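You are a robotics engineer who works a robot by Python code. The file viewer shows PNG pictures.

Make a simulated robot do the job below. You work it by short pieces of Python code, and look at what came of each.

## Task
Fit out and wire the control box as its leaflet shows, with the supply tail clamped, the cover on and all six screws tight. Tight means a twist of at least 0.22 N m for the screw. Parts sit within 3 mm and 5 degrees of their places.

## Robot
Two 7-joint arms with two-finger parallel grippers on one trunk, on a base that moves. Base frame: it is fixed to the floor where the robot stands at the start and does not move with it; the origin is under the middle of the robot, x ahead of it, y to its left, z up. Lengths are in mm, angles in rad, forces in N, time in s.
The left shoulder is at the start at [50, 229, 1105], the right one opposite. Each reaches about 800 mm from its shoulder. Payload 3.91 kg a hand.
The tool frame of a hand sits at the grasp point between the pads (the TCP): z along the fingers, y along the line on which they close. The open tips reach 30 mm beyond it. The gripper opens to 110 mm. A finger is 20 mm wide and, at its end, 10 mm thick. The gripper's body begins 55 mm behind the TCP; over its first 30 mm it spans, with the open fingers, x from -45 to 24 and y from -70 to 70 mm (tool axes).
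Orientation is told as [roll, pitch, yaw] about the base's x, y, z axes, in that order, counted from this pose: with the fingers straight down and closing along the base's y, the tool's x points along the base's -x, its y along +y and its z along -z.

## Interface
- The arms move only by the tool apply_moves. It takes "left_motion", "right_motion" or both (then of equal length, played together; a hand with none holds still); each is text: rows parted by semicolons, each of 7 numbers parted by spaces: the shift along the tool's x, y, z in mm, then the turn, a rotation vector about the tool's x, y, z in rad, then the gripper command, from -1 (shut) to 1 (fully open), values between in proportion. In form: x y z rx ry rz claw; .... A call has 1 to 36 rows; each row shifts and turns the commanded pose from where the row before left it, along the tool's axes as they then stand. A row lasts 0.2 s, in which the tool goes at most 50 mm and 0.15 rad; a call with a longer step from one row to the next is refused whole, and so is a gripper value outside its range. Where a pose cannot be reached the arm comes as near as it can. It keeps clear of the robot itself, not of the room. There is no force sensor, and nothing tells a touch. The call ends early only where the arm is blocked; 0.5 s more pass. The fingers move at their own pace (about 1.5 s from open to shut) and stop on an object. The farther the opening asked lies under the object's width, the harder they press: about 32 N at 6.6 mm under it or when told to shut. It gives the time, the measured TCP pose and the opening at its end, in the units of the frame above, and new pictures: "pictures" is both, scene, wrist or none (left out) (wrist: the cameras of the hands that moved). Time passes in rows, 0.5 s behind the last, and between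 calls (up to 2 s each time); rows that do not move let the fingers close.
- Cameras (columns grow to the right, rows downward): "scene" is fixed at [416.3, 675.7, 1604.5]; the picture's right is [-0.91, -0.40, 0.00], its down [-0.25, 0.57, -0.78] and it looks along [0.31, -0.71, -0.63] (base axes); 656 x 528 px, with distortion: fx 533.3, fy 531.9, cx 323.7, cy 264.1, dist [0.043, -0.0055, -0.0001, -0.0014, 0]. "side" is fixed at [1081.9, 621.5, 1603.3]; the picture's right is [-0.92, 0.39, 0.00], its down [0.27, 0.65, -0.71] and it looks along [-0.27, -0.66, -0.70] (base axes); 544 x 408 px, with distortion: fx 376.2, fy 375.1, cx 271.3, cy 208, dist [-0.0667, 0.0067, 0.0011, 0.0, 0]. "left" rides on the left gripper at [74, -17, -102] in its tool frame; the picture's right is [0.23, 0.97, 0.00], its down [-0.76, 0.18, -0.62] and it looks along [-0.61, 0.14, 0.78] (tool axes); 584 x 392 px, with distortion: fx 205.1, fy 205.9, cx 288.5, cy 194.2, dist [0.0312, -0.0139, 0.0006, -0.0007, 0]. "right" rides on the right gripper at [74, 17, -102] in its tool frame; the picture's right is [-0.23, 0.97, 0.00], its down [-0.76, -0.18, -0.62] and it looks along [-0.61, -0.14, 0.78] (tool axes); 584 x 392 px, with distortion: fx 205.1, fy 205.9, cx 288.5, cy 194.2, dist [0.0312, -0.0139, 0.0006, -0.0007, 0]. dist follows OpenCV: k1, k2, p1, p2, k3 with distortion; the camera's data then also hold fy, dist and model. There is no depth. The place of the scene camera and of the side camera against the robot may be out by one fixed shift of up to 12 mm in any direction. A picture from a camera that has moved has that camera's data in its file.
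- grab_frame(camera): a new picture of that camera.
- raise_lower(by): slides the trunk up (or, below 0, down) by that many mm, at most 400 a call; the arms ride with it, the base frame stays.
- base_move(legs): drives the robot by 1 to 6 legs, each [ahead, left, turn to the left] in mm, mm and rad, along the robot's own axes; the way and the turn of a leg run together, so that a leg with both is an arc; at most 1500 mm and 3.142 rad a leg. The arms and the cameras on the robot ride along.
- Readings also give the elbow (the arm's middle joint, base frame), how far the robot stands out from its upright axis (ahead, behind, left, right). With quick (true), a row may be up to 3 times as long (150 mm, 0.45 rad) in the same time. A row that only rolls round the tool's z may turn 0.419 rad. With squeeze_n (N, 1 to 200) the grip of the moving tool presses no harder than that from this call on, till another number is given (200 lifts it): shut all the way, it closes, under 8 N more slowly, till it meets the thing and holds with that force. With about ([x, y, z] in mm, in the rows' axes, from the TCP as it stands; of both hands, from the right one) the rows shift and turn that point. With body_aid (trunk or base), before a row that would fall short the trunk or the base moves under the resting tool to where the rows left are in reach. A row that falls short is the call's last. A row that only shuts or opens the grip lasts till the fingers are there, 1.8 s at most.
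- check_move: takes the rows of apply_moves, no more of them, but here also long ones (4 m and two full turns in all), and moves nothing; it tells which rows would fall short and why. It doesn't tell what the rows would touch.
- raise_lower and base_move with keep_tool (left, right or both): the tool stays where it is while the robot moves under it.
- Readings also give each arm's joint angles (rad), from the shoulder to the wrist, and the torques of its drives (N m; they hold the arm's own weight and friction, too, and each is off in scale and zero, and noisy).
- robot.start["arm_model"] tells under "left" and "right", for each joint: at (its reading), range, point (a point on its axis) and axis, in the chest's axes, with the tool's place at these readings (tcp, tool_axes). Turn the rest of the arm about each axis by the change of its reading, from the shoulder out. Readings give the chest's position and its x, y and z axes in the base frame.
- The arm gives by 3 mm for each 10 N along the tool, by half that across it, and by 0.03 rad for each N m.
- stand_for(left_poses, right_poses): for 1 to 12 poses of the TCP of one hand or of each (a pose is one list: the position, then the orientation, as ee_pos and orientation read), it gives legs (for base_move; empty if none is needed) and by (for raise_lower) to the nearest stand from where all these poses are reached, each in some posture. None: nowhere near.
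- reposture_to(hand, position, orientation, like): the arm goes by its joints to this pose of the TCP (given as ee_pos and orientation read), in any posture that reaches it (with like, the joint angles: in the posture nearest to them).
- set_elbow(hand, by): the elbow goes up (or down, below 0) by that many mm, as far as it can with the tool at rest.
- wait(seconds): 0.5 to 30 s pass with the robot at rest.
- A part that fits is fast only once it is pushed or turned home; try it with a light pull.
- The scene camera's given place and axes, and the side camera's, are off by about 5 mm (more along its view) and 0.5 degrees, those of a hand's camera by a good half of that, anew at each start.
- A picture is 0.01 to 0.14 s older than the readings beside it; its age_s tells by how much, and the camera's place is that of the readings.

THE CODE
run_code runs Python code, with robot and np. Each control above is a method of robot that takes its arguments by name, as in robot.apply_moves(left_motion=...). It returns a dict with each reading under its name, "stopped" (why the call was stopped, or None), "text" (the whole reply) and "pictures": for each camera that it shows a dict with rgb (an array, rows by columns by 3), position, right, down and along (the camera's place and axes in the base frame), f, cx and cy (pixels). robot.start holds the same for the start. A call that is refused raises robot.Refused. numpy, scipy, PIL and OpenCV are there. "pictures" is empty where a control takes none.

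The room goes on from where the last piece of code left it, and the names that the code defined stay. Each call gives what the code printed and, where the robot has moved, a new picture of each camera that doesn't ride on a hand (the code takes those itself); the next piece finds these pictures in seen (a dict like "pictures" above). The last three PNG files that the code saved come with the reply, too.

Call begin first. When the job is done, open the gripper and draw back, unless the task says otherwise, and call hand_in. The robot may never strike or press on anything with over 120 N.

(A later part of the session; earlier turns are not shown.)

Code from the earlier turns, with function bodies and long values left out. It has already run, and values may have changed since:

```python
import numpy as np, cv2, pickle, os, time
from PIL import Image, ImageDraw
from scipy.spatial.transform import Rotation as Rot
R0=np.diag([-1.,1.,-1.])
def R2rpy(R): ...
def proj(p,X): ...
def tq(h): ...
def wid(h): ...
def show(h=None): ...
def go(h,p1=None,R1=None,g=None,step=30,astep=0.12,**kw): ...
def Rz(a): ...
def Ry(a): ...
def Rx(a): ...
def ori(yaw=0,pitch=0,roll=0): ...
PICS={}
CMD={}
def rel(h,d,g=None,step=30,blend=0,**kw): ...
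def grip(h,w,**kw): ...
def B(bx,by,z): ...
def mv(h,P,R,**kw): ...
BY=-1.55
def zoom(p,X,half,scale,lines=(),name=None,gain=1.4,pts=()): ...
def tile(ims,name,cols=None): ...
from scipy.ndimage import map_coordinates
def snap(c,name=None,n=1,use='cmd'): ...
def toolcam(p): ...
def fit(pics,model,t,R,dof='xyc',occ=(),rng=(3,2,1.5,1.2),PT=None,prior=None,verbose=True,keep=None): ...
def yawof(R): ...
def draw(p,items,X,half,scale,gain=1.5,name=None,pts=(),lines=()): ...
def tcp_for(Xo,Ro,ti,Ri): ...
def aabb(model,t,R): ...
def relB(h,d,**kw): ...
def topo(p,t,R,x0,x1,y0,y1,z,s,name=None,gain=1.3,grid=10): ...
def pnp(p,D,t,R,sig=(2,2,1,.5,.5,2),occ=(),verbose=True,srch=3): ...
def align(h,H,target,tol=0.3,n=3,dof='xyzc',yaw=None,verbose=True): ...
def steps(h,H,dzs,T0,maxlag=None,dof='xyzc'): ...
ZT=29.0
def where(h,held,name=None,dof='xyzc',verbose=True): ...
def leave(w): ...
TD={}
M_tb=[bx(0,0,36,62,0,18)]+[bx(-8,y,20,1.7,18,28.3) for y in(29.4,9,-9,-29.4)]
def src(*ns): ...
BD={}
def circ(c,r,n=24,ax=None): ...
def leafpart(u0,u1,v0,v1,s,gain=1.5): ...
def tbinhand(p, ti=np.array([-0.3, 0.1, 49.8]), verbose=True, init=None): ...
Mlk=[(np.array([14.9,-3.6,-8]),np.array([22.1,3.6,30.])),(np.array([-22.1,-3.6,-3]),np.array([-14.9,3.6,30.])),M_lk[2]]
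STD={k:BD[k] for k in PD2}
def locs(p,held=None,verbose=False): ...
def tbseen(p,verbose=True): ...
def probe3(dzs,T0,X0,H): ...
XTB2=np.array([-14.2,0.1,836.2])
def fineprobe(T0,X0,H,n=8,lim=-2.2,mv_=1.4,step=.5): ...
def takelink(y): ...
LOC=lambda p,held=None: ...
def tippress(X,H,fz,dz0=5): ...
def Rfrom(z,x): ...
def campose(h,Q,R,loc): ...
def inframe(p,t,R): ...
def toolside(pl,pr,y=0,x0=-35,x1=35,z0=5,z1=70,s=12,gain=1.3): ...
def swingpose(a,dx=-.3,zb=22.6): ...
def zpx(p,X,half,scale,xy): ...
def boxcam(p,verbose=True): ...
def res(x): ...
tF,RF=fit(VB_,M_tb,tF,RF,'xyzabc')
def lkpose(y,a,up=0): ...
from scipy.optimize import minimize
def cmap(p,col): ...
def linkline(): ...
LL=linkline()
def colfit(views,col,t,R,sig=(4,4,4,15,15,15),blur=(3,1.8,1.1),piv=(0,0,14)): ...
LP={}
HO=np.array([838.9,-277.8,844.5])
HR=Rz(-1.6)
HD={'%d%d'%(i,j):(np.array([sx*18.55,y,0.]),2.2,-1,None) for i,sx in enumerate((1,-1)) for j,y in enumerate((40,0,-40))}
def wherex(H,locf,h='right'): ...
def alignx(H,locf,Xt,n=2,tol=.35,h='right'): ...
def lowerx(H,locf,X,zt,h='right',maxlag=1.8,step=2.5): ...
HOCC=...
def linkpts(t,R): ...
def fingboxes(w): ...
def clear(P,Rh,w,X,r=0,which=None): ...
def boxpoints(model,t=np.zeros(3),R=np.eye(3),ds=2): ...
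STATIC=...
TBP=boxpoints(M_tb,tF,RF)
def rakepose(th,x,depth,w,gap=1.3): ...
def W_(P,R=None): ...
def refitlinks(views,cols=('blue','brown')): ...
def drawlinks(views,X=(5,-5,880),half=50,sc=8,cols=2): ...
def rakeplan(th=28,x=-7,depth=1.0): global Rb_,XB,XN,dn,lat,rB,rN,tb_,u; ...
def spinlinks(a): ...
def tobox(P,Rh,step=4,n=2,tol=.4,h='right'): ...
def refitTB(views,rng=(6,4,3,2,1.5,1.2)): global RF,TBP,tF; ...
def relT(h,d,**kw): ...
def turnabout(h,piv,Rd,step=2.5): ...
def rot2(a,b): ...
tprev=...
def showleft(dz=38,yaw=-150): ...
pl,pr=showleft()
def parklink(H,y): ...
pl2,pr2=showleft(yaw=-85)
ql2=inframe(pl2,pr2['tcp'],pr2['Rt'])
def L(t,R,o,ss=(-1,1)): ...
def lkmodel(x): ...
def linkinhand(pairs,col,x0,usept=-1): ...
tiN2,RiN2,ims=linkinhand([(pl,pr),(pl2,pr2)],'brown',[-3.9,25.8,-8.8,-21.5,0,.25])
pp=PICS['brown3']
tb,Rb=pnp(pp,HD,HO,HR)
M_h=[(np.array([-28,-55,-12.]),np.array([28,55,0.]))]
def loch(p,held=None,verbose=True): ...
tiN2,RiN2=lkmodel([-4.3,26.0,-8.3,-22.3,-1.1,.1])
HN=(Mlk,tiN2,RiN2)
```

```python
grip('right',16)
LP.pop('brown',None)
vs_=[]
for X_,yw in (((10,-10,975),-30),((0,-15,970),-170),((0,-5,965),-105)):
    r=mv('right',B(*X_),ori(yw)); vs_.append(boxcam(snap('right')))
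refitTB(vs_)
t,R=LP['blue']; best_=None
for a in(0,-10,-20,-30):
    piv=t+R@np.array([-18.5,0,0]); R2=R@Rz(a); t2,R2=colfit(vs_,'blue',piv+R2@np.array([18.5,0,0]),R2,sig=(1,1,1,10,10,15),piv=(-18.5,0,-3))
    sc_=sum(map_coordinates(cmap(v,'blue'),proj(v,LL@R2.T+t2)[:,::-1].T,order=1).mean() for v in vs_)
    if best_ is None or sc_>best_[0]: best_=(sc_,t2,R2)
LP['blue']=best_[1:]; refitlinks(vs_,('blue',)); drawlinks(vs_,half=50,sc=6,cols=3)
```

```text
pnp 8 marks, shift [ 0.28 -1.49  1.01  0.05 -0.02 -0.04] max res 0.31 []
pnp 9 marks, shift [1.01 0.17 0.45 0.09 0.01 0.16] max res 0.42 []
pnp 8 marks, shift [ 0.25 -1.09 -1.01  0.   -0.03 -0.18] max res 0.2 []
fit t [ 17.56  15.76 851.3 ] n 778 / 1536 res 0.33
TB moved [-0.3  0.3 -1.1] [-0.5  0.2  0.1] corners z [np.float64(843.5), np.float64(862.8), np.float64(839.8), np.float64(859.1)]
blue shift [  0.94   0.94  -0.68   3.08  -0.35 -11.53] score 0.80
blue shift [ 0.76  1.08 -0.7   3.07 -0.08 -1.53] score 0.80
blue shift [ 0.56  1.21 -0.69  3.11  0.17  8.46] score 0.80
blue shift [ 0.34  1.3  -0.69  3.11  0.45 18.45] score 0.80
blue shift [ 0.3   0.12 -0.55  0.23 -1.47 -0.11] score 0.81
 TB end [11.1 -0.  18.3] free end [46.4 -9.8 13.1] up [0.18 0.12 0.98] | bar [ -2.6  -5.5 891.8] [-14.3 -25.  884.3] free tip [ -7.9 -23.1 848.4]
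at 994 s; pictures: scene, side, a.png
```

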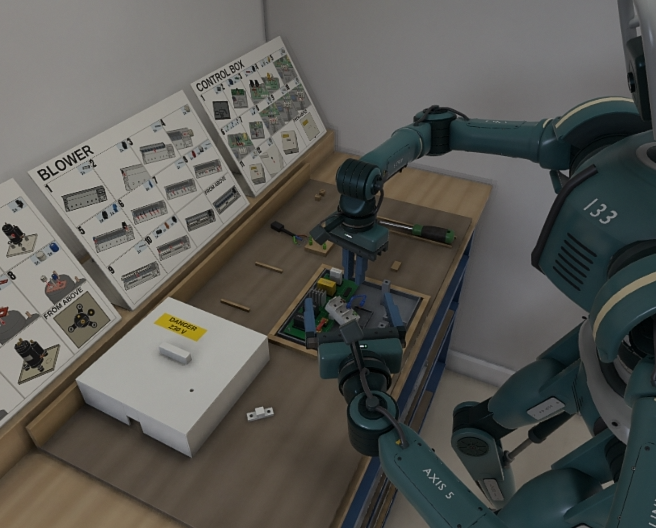

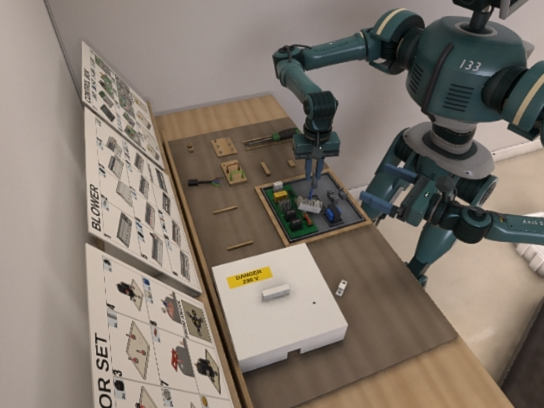

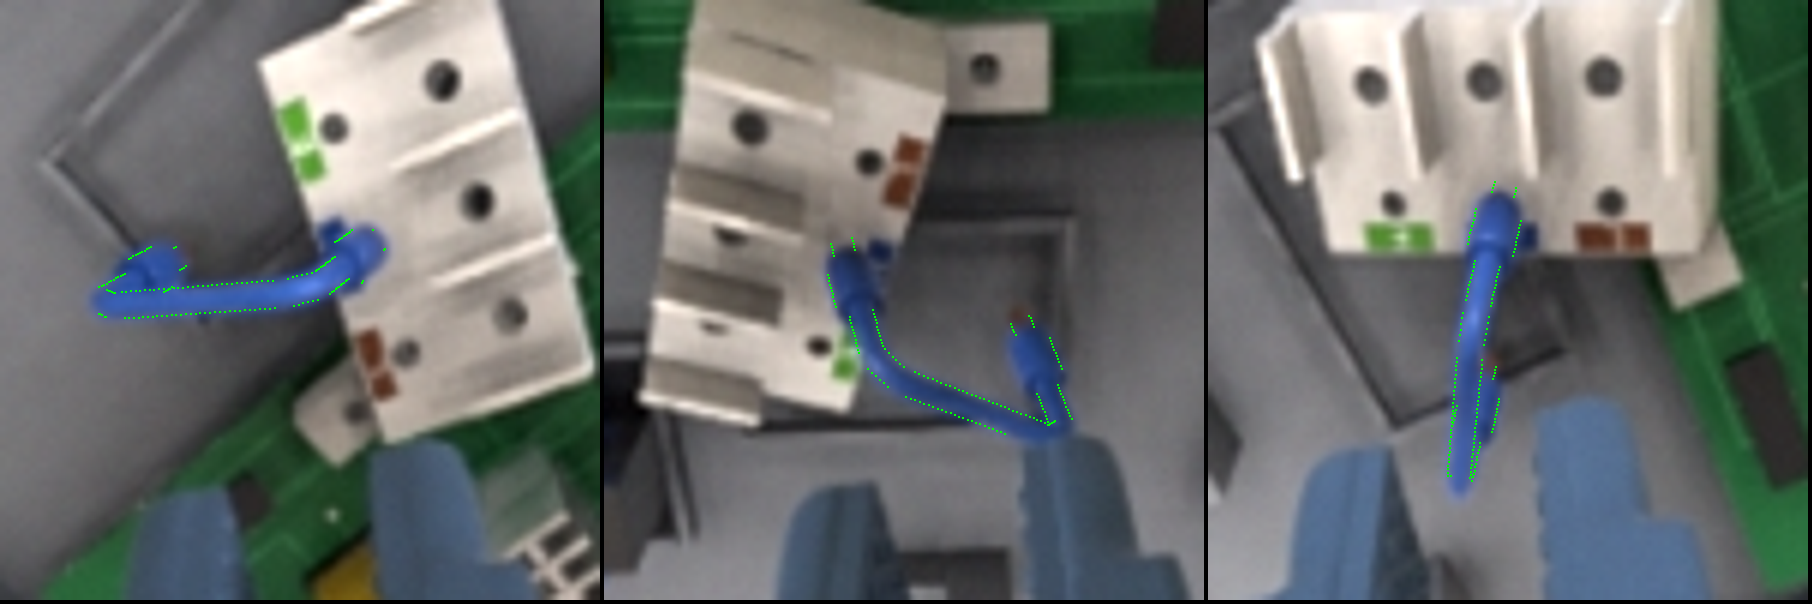

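```python
t,R=LP['blue']; ti0=np.array([0,.25,51.]); P,Rh=tcp_for(t,R,ti0,R0.T)
print('clear static %.1f TB %.1f'%(clear(P,Rh,16,STATIC),clear(P,Rh,16,TBP)))
Pw,Rw=W_(P-Rh[:,2]*35,Rh); r=mv('right',Pw,Rw); relB('right',Rh[:,2]*22,step=8)
q5=tobox(P-Rh[:,2]*13,Rh,n=1)
LP['blue']=colfit([q5],'blue',*LP['blue'],sig=(.3,.3,.3,1,1,10),piv=(-18.5,0,0))
t,R=LP['blue']; P,Rh2=tcp_for(t,R,ti0,R0.T); go('right',CMD['right'][0],Rz(BY)@Rh2,blend=0)
q6=tobox(P,Rh2,step=4,n=2)
grip('right',0); print(wid('right')); q9=boxcam(snap('right'),False); refitTB([q9])
tl,Rl_=q9['tcp']+q9['Rt']@ti0,q9['Rt']@R0.T; print('ferrule in TB',(RF.T@(tl+Rl_@np.array([-18.5,0,0])-tF)).round(1),'up',(RF.T@Rl_[:,2]).round(2))
tile([zoom(q6,[5,-5,875],(55,55),6),zoom(q9,[5,-5,875],(55,55),6),zoom(toolcam(snap('right')),[18.5,.35,42],(16,22),14,lines=L(ti0,R0.T,0,(-1,)))],'a.png',cols=3)
```

```text
clear static 35.5 TB 19.9
left over [ 0.16  0.13 -0.68]
blue shift [ 0.08 -0.1  -0.04 -0.74  0.13 -0.62] score 0.88
left over [ 0.14 -0.33  0.54]
2.7
fit t [ 17.5   15.2  851.34] n 268 / 464 res 0.28
TB moved [-0.1 -0.6  0. ] [-1.2 -0.  -0.3] corners z [np.float64(843.0), np.float64(862.7), np.float64(840.0), np.float64(859.7)]
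ferrule in TB [10.3 -1.1 17.5] up [0.2  0.14 0.97]
at 999 s; pictures: scene, side, a.png
```

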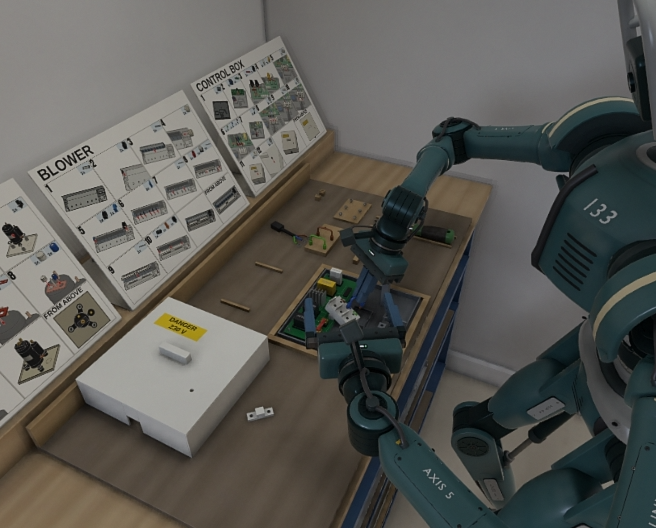

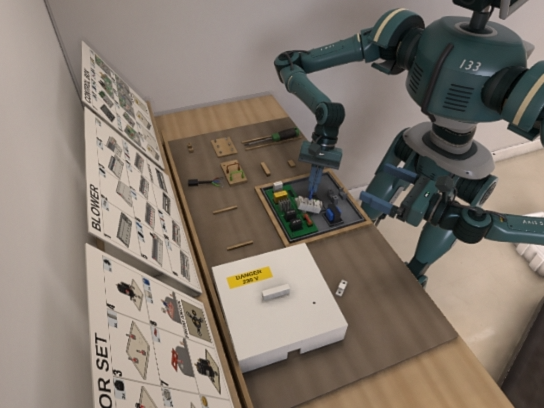

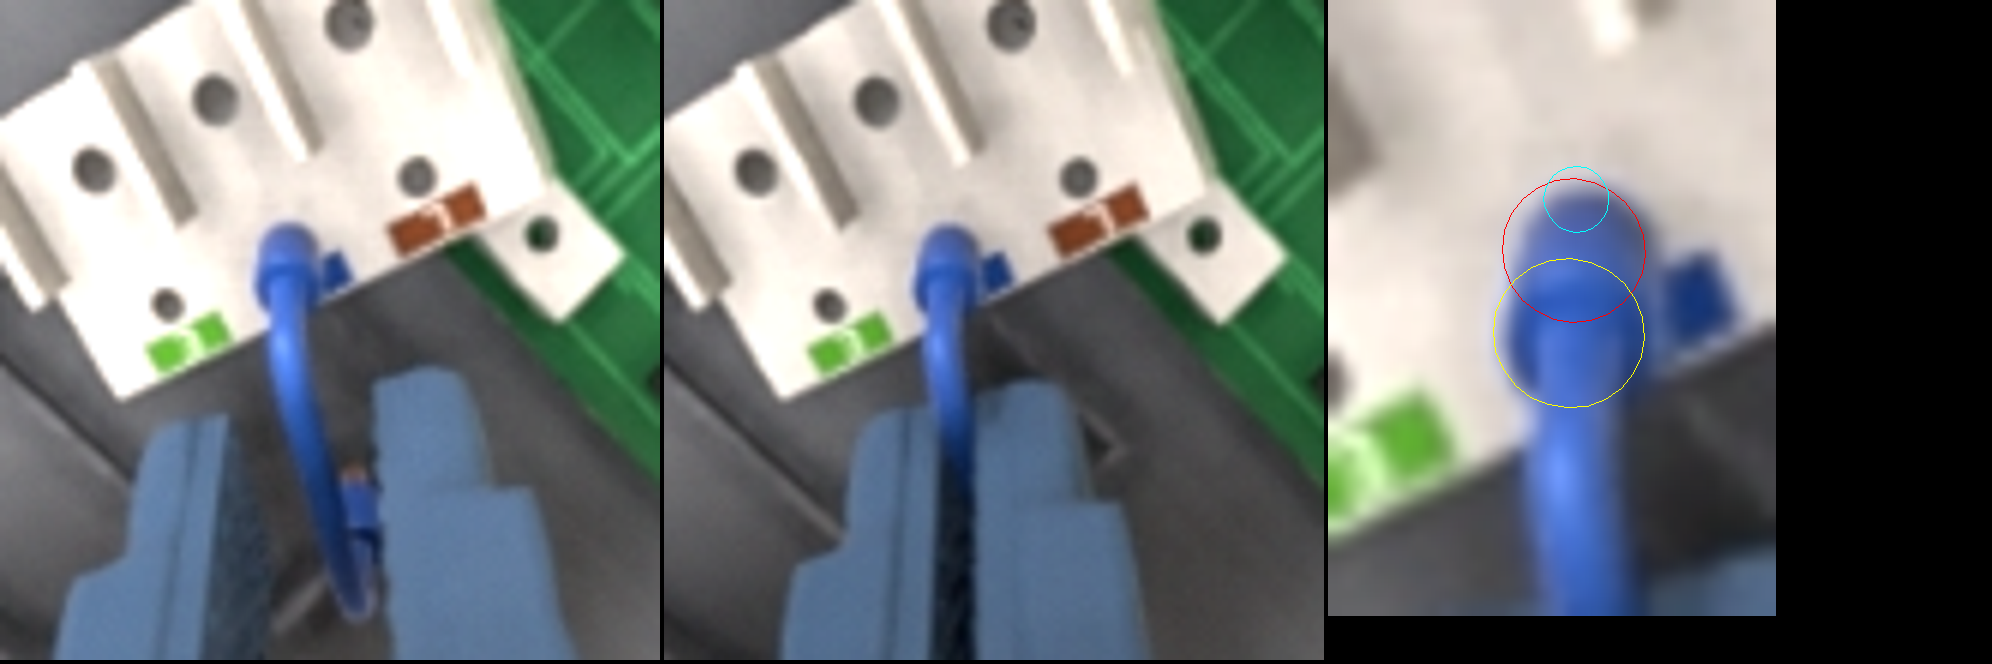

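```python
piv_t=q9['Rt'].T@(tF+RF@np.array([10,0,15])-q9['tcp']); piv=CMD['right'][0]+CMD['right'][1]@piv_t
Rd=Rz(BY)@rot2(Rl_[:,2],RF@np.array([.03,.02,1]))@Rz(BY).T
turnabout('right',piv,Rd)
ims=[]; okk=True
for i in range(5):
    q=boxcam(snap('right'),False); refitTB([q]); Rl_=q['Rt']@R0.T; tl=q['tcp']+q['Rt']@ti0
    fz=RF.T@(tl+Rl_@np.array([-18.5,0,0])-tF); print('  ferrule in TB',fz.round(1),'up',(RF.T@Rl_[:,2]).round(2)); ims.append(zoom(q,[15,5,875],(70,70),4))
    if i>0 and np.linalg.norm(tF-tprev)>1.5: okk=False; break
    if i==4: break
    tprev=tF.copy(); relB('right',RF[:,2]*3.2,step=2)
if okk and fz[2]>28:
    rel('right',[0,0,55],step=8,blend=1); pl,pr=showleft()
    tiB,RiB,im2=linkinhand([(pl,pr)],'blue',[-.5,23,0,-1.5,0,.25]); tile(im2,'a2.png')
tile(ims,'a.png',cols=3)
```

```text
fit t [ 14.64  17.   857.85] n 231 / 520 res 0.3
TB moved [-2.9  1.8  6.5] [-2.5  5.9 -1.7] corners z [np.float64(850.5), np.float64(865.4), np.float64(850.3), np.float64(865.2)]
  ferrule in TB [11.3 -0.3  8. ] up [ 0.11 -0.06  0.99]
fit t [ 14.82  17.05 858.13] n 235 / 520 res 0.29
TB moved [0.2 0.  0.3] [0.  0.1 0.9] corners z [np.float64(850.8), np.float64(865.6), np.float64(850.6), np.float64(865.4)]
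  ferrule in TB [11.4 -0.3 10.8] up [ 0.11 -0.06  0.99]
fit t [ 14.81  17.73 858.16] n 243 / 521 res 0.28
TB moved [-0.   0.7  0. ] [ 0.1 -0.1  0.2] corners z [np.float64(850.9), np.float64(865.8), np.float64(850.5), np.float64(865.4)]
  ferrule in TB [11.8 -0.7 14.4] up [ 0.11 -0.06  0.99]
fit t [ 14.93  17.61 857.8 ] n 236 / 520 res 0.3
TB moved [ 0.1 -0.1 -0.4] [ 0.1 -0.1  0.2] corners z [np.float64(850.5), np.float64(865.5), np.float64(850.1), np.float64(865.1)]
  ferrule in TB [12.4 -1.1 18. ] up [ 0.1  -0.06  0.99]
fit t [ 14.96  17.59 857.91] n 233 / 521 res 0.3
TB moved [ 0.  -0.   0.1] [ 0.2 -0.1  0.1] corners z [np.float64(850.7), np.float64(865.6), np.float64(850.2), np.float64(865.1)]
  ferrule in TB [12.9 -0.8 21.5] up [ 0.1  -0.06  0.99]
at 1003 s; pictures: scene, side, a.png
```

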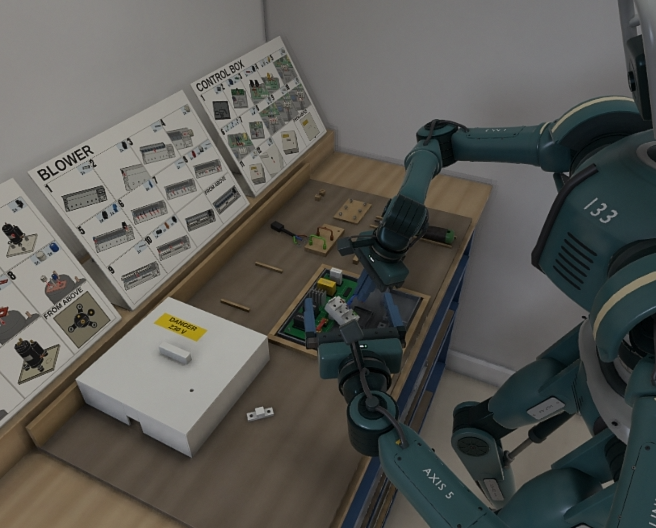

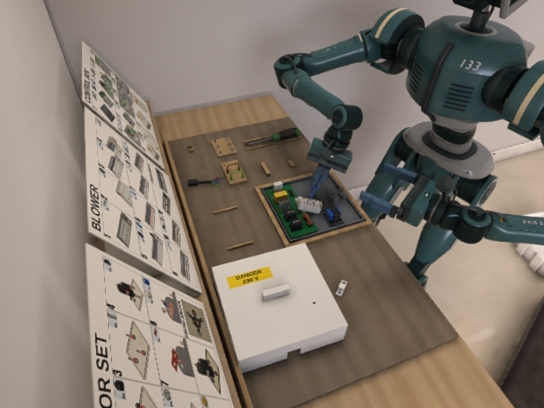

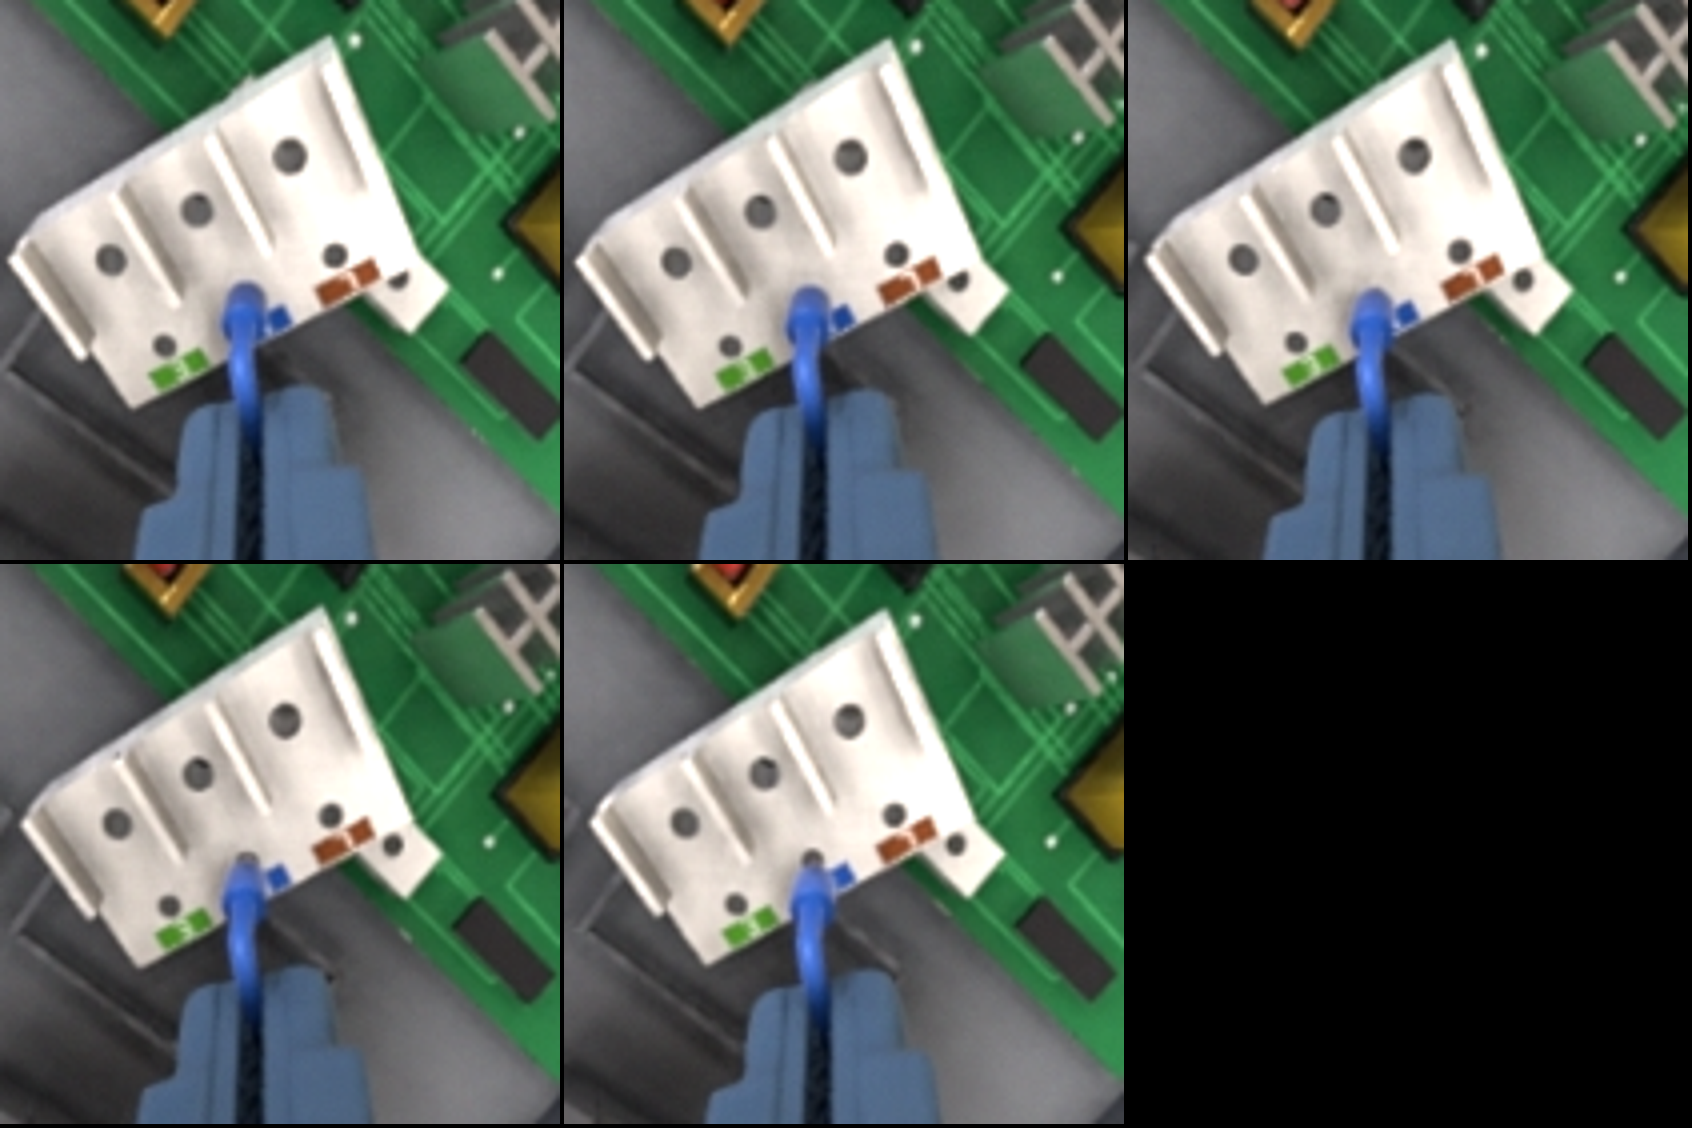

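```python
relB('right',RF[:,2]*5,step=3); rel('right',[0,0,55],step=8,blend=1); pl,pr=showleft()
tiB,RiB,im2=linkinhand([(pl,pr)],'blue',[-.5,23,0,-1.5,0,.25]); tile(im2,'a2.png')
```

```text
[-0.56 21.02  0.46  0.13  0.93  0.22  0.61 -0.42  1.15] -1.7878689090213797
at 1012 s; pictures: scene, side, a2.png
```

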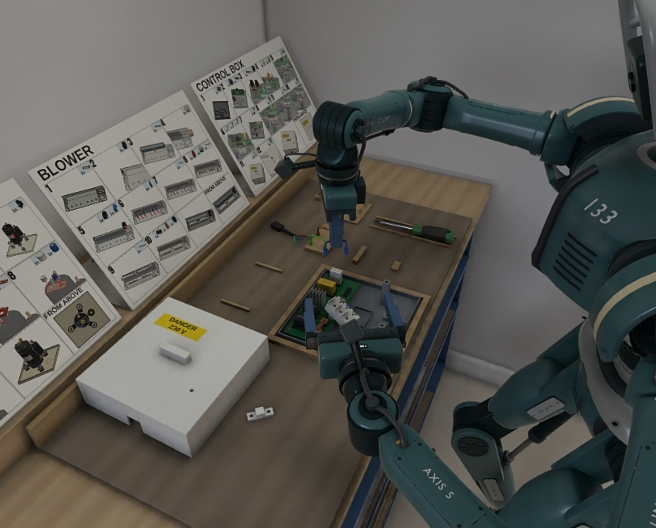

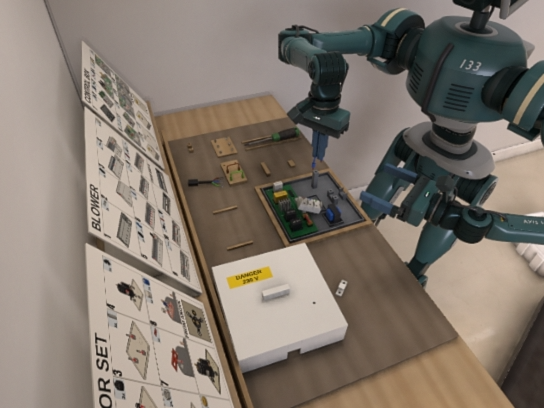

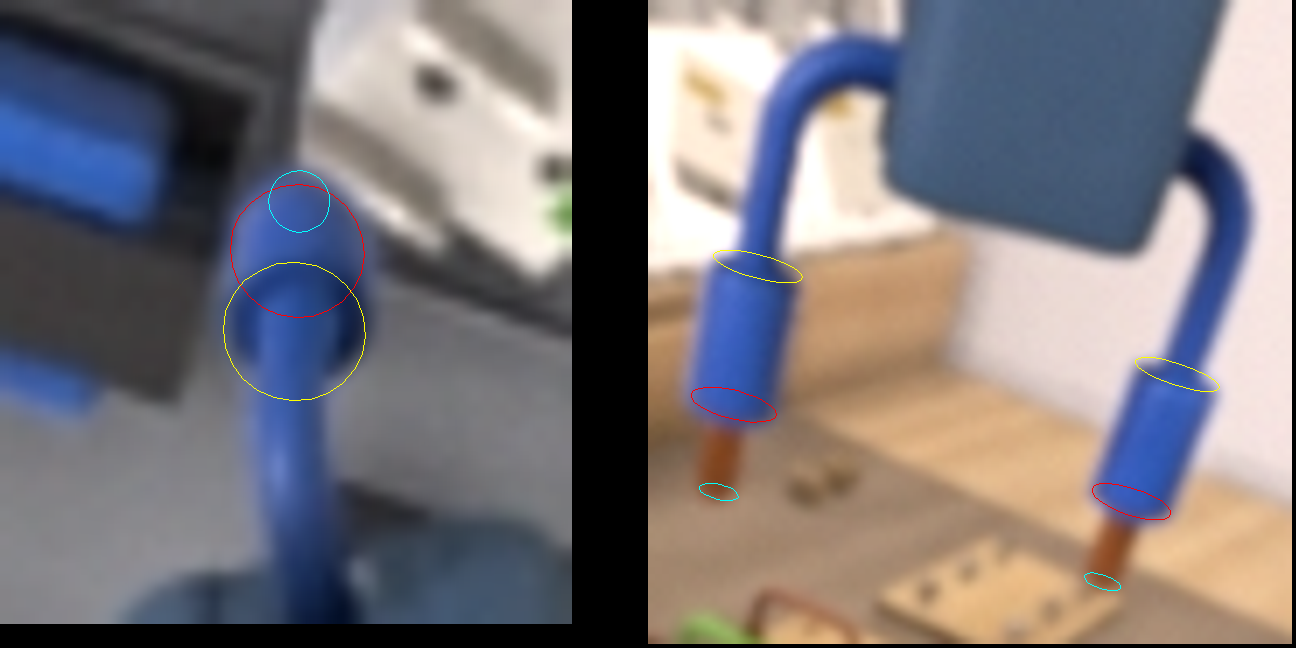

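```python
tiB,RiB=lkmodel([-.5,21.6,0.3,-.7,0,.25]); ok=parklink((Mlk,tiB,RiB),-40); print(ok)
if ok:
    Image.open('a.png').save('a1.png')
    grip('right',50); vs_=[]
    r=mv('right',[760,-150,1000],ori(-10))
    for X_,yw in (((30,10,965),-20),((10,0,965),-190),((15,0,960),-110)):
        r=mv('right',B(*X_),ori(yw)); vs_.append(boxcam(snap('right')))
    tF=np.array([17.5,15.5,851.3]); RF=Rot.from_rotvec(np.radians([2.5,-5.9,1.7])).as_matrix()@RF
    LP={}
    t,R=tF,RF
    for v in vs_: t,R=pnp(v,TD,t,R,sig=(2,2,2,3,3,3))
    tF,RF=t,R; refitTB(vs_,rng=(2,1.5,1.2))
    tile([draw(v,[(M_tb,tF,RF)],tF+[0,0,15],(55,55),6) for v in vs_],'a.png',cols=3)
```

```text
!! dev right [1.5 0.2 3.8] [ 0.19  0.01 -0.01]
  holder [-1.26 -0.21 -0.08] -1.7 [-1.41 -0.49 -0.08] -1.5 [-1.4  -0.3  -0.17] -1.51
part in box [  1.38 -39.29  35.75] rot [ 0.01  0.   -0.11]
no marks
no marks
  holder [0. 0. 0.] -1.6 [0.69 0.8  0.  ] -1.56 [0.69 0.8  0.  ] -1.56
part in box [ -1.32 -39.02  11.6 ] rot [ 0.07  0.13 -0.04]
no marks
no marks
  holder [0. 0. 0.] -1.6 [1.92 0.59 0.  ] -1.58 [1.92 0.59 0.  ] -1.58
part in box [ -0.09 -40.48   9.5 ] rot [ 0.18  0.13 -0.03]
no marks
no marks
  holder [0. 0. 0.] -1.6 [-0.41 -0.62  0.  ] -1.51 [-0.41 -0.62  0.  ] -1.51
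part in box [  0.72 -40.35   8.15] rot [ 0.04 -0.   -0.09]
no marks
no marks
  holder [0. 0. 0.] -1.6 [1.37 0.49 0.  ] -1.56 [1.37 0.49 0.  ] -1.56
part in box [ -0.2  -39.48  10.7 ] rot [ 0.07  0.01 -0.05]
no marks
no marks
part [ -0.39 -39.87   7.29] lag -1.4 [ 1.8  0.7 -2. ]
no marks
no marks
part [  0.07 -39.87   5.59] lag -1.1 [ 1.6  1.1 -1.9]
no marks
no marks
part [  0.13 -39.94   3.47] lag -1.2 [ 2.1  0.9 -1.6]
no marks
no marks
part [  0.1  -39.92   1.41] lag -1.3 [ 2.3  0.7 -1.8]
no marks
no marks
part [ -0.04 -37.94   0.1 ] lag -0.6 [ 1.1  1.2 -3.6]
no marks
no marks
part [ -0.07 -38.24   0.1 ] lag -0.5 [-1.2  0.2 -2.6]
!! dev right [2.4 1.4 2.4] [ 0.19  0.01 -0.01]
True
pnp 8 marks, shift [ 0.24 -1.35 -0.07  0.05  0.01 -0.22] max res 1.06 ['e5']
pnp 10 marks, shift [-0.37 -1.58 -1.23  0.07 -0.04  0.29] max res 0.51 []
pnp 8 marks, shift [ 0.51 -2.05 -1.24  0.01 -0.07  0.  ] max res 1.04 ['h3']
pnp 6 marks, shift [-1.01  0.23 -0.36 -0.23 -1.41 -0.63] max res 0.3 []
pnp 4 marks, shift [-0.09 -0.22 -0.23  0.14  1.24 -0.25] max res 0.07 []
pnp 6 marks, shift [ 0.13 -0.04 -0.03 -1.04  1.17 -0.04] max res 0.21 []
fit t [ 18.26  16.73 851.64] n 813 / 1540 res 0.3
TB moved [ 0.5 -0.1  0.9] [-0.2 -1.1  0.2] corners z [np.float64(843.8), np.float64(863.5), np.float64(839.8), np.float64(859.5)]
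at 1041 s; pictures: scene, side, a1.png, a.png
```

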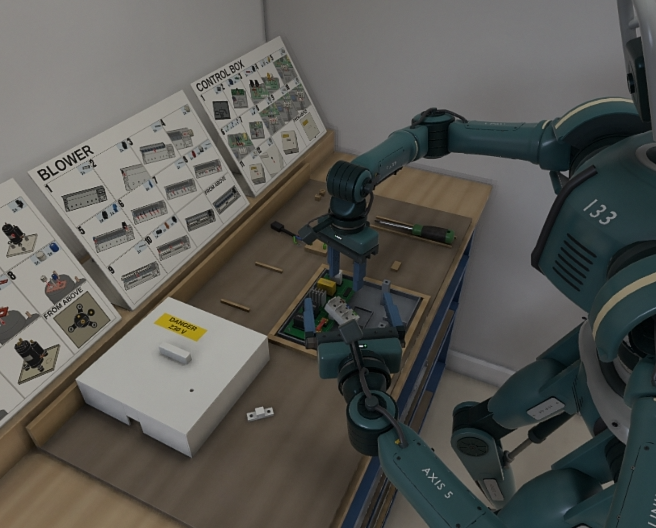

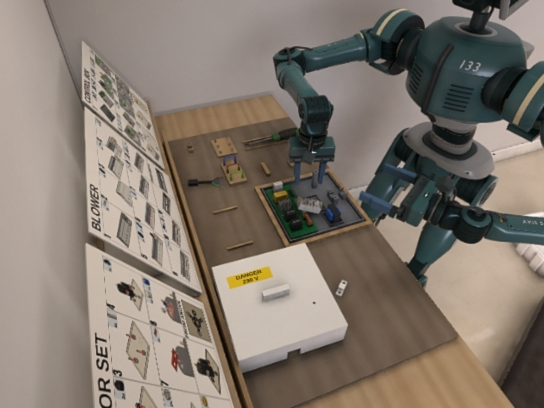

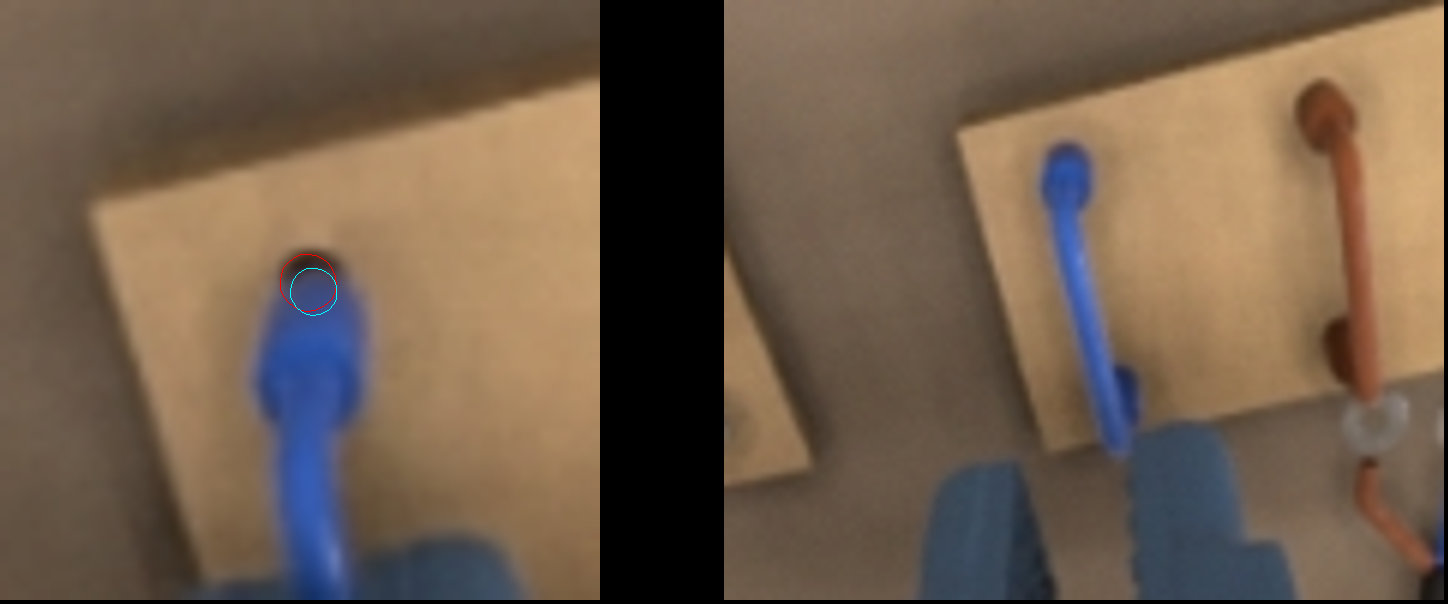

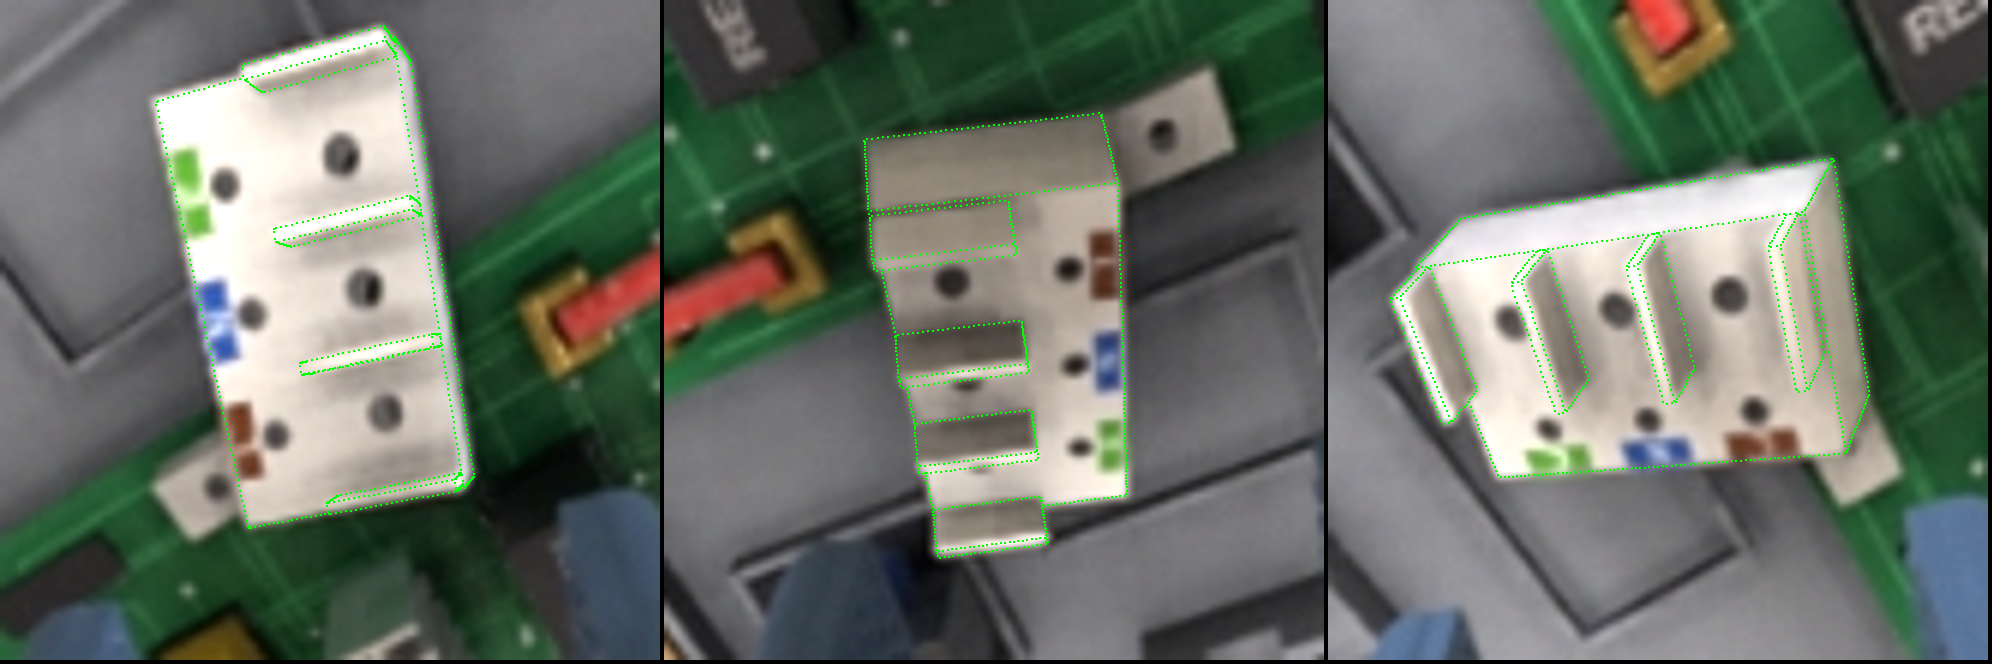

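```python
RiT=(Rz(-90)@R0).T
for tip in(5,7,9):
  for oy in(0,-6):
    tiT=-RiT@np.array([0,oy,tip+ZT])+[0,.25,0]; P,Rh=tcp_for(tF,RF,tiT,RiT); print(tip,oy,'clear static %.1f TB %.1f'%(clear(P,Rh,43,STATIC),clear(P,Rh,43,TBP)))
tiT=-RiT@np.array([0,0,7+ZT])+[0,.25,0]; P,Rh=tcp_for(tF,RF,tiT,RiT); print(tiT,np.degrees(R2rpy(Rh)))
grip('right',43)
Pw,Rw=W_(P-Rh[:,2]*60,Rh); r=mv('right',Pw,Rw); relB('right',Rh[:,2]*33,step=8)
q5=tobox(P-Rh[:,2]*27,Rh,n=1)
t,R=pnp(q5,TD,tF,RF,sig=(2,2,1,.7,.7,1)); print(t-tF)
draw(q5,[(M_tb,t,R)],t+[0,0,15],(80,60),6,name='a.png')
```

```text
5 0 clear static 2.2 TB 3.5
5 -6 clear static 4.5 TB 3.5
7 0 clear static 3.7 TB 3.5
7 -6 clear static 6.1 TB 3.5
9 0 clear static 5.5 TB 3.5
9 -6 clear static 7.4 TB 3.5
[ 0.    0.25 36.  ] [ -6.7929696   18.56865236 160.37100591]
left over [-0.3  -0.31 -0.16]
pnp 6 marks, shift [-0.12  0.02  0.06 -0.31 -0.29 -0.05] max res 0.47 []
[-0.07508902  0.04949238  0.02713113]
at 1047 s; pictures: scene, side, a.png
```

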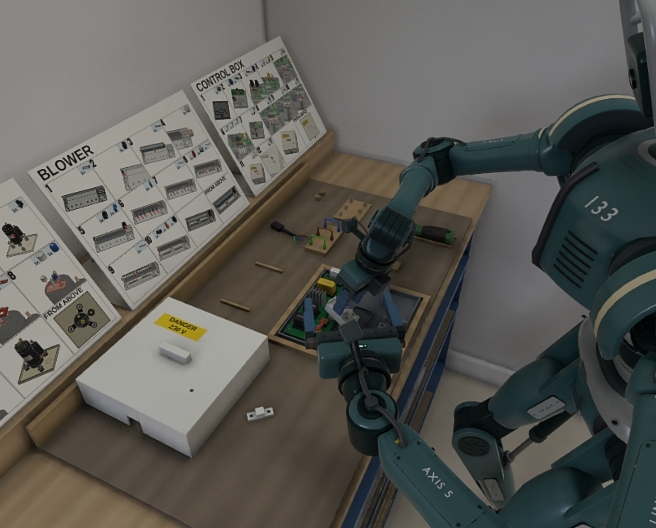

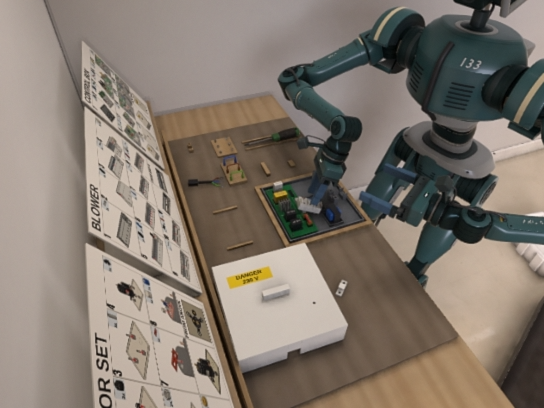

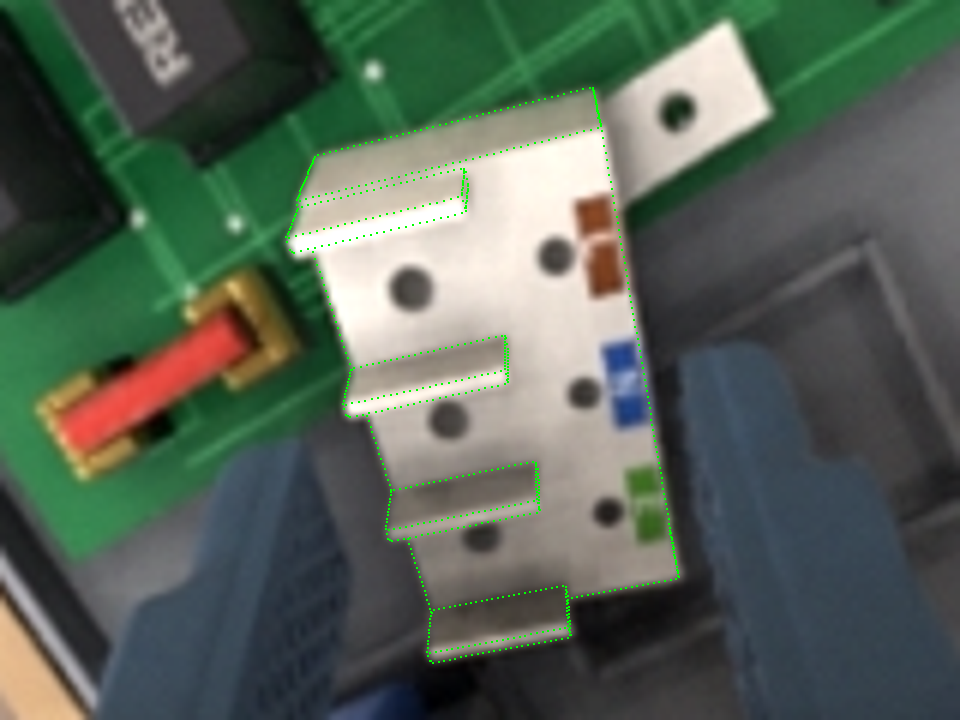

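```python
q6=tobox(P,Rh,step=4,n=1); grip('right',0); print(wid('right'))
relB('right',-Rh[:,2]*6+[0,0,4],step=3); rel('right',[0,0,55],step=8,blend=1)
Pt,Rt_=tcp_for(B(*XTB2)+[0,0,75],Rz(BY),tiT,RiT); r=mv('right',Pt,Rt_); show('right')
p=snap('right'); pt=toolcam(p); t1,R1=pnp(pt,TD,tiT,RiT,sig=(2,.5,2,1,3,1)); t2,R2=fit(pt,M_tb,t1,R1,'xyzabc',rng=(1.5,1.2))
for t_,R_ in((t1,R1),(t2,R2)): print(t_.round(2),np.degrees(Rot.from_matrix(R_@RiT.T).as_rotvec()).round(2))
draw(pt,[(M_tb,t1,R1)],t1+[0,0,-15],(80,60),6,name='a.png')
```

```text
left over [-0.13  1.34 -0.45]
35.7
right [666.4, -52.3, 948.0] [-0.009, 0.002, -1.601] w 35.5 q [1.35, 0.52, -1.45, 1.79, -1.74, 1.62, -0.04] elb [624.1, -351.3, 1124.6]
pnp 6 marks, shift [ 0.05 -0.59  0.71 -0.74 -1.12 -0.08] max res 1.36 ['s1', 's2']
fit t [-0.87  0.82 35.77] n 261 / 430 res 0.28
[-0.82  0.65 35.31] [-1.12 -0.74  0.08]
[-0.87  0.82 35.77] [-1.22  0.56  0.08]
at 1057 s; pictures: scene, side, a.png
```

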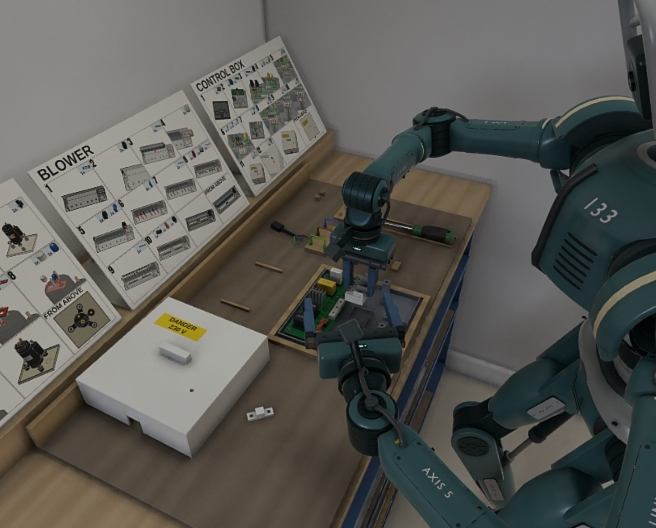

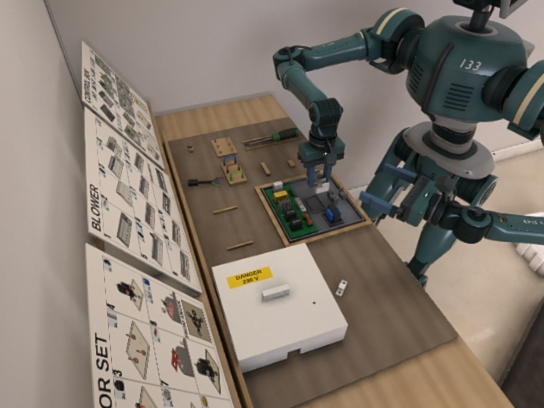

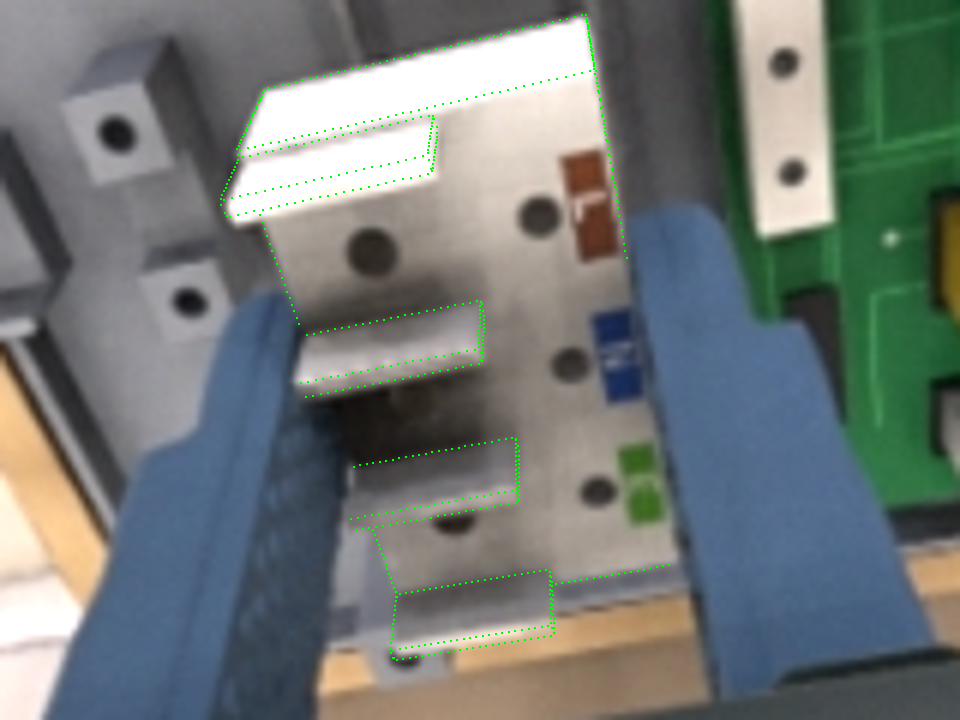

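```python
for k in('h1','h2'): STD[k]=BD[k]
LOC=locs
HT2=(M_tb,np.array([-.85,.7,35.7]),Rx(-1.0)@RiT)
P,R=tcp_for(B(*XTB2)+[0,0,30],Rz(BY),HT2[1],HT2[2]); go('right',P,R,step=10)
p,X,Rn=where('right',HT2); relB('right',XTB2+[0,0,7]-X,step=5)
p,X,Rn=align('right',HT2,XTB2+[0,0,6.5],yaw=0,n=3); locs(p,HT2,True)
T0=tq('right'); p,X,Rn=steps('right',HT2,[-2,-2,-1.5,-1.5],T0,maxlag=1.5)
zoom(p,B(-14,0,850),(80,60),6,name='a.png')
```

```text
part [-13.9    0.98 867.02] yaw 0.22 | true-cmd [0.25 0.89 0.76] true-meas [-0.59  1.14 -0.58] w 35.5
part [-15.23   1.59 843.8 ] yaw 0.21 | true-cmd [-0.75  2.4   1.36] true-meas [-0.72  1.78  0.6 ] w 35.5
part [-14.27  -0.34 842.49] yaw -0.32 | true-cmd [-0.81  1.97  1.15] true-meas [-0.38  0.83  0.2 ] w 35.5
part [-13.43  -0.03 842.24] yaw -0.17 | true-cmd [-0.04  1.92  0.74] true-meas [-0.24 -0.07  0.75] w 35.5
part [-13.57   0.41 842.49] yaw 0.22 | true-cmd [0.46 2.25 0.61] true-meas [-0.56  0.58  1.39] w 35.5
pnp 8 marks, shift [-0.23 -1.92 -0.81  0.01  0.04  0.  ] max res 0.19 []
dz -2 part [-13.64   0.62 842.08] yaw 0.19 lag [0.4  2.45 2.21] F [ 0.5 -0.3 -1.8] M [ 0.17 -0.05  0.07] w 35.5 measz 1.9
at 1061 s; pictures: scene, side, a.png
```

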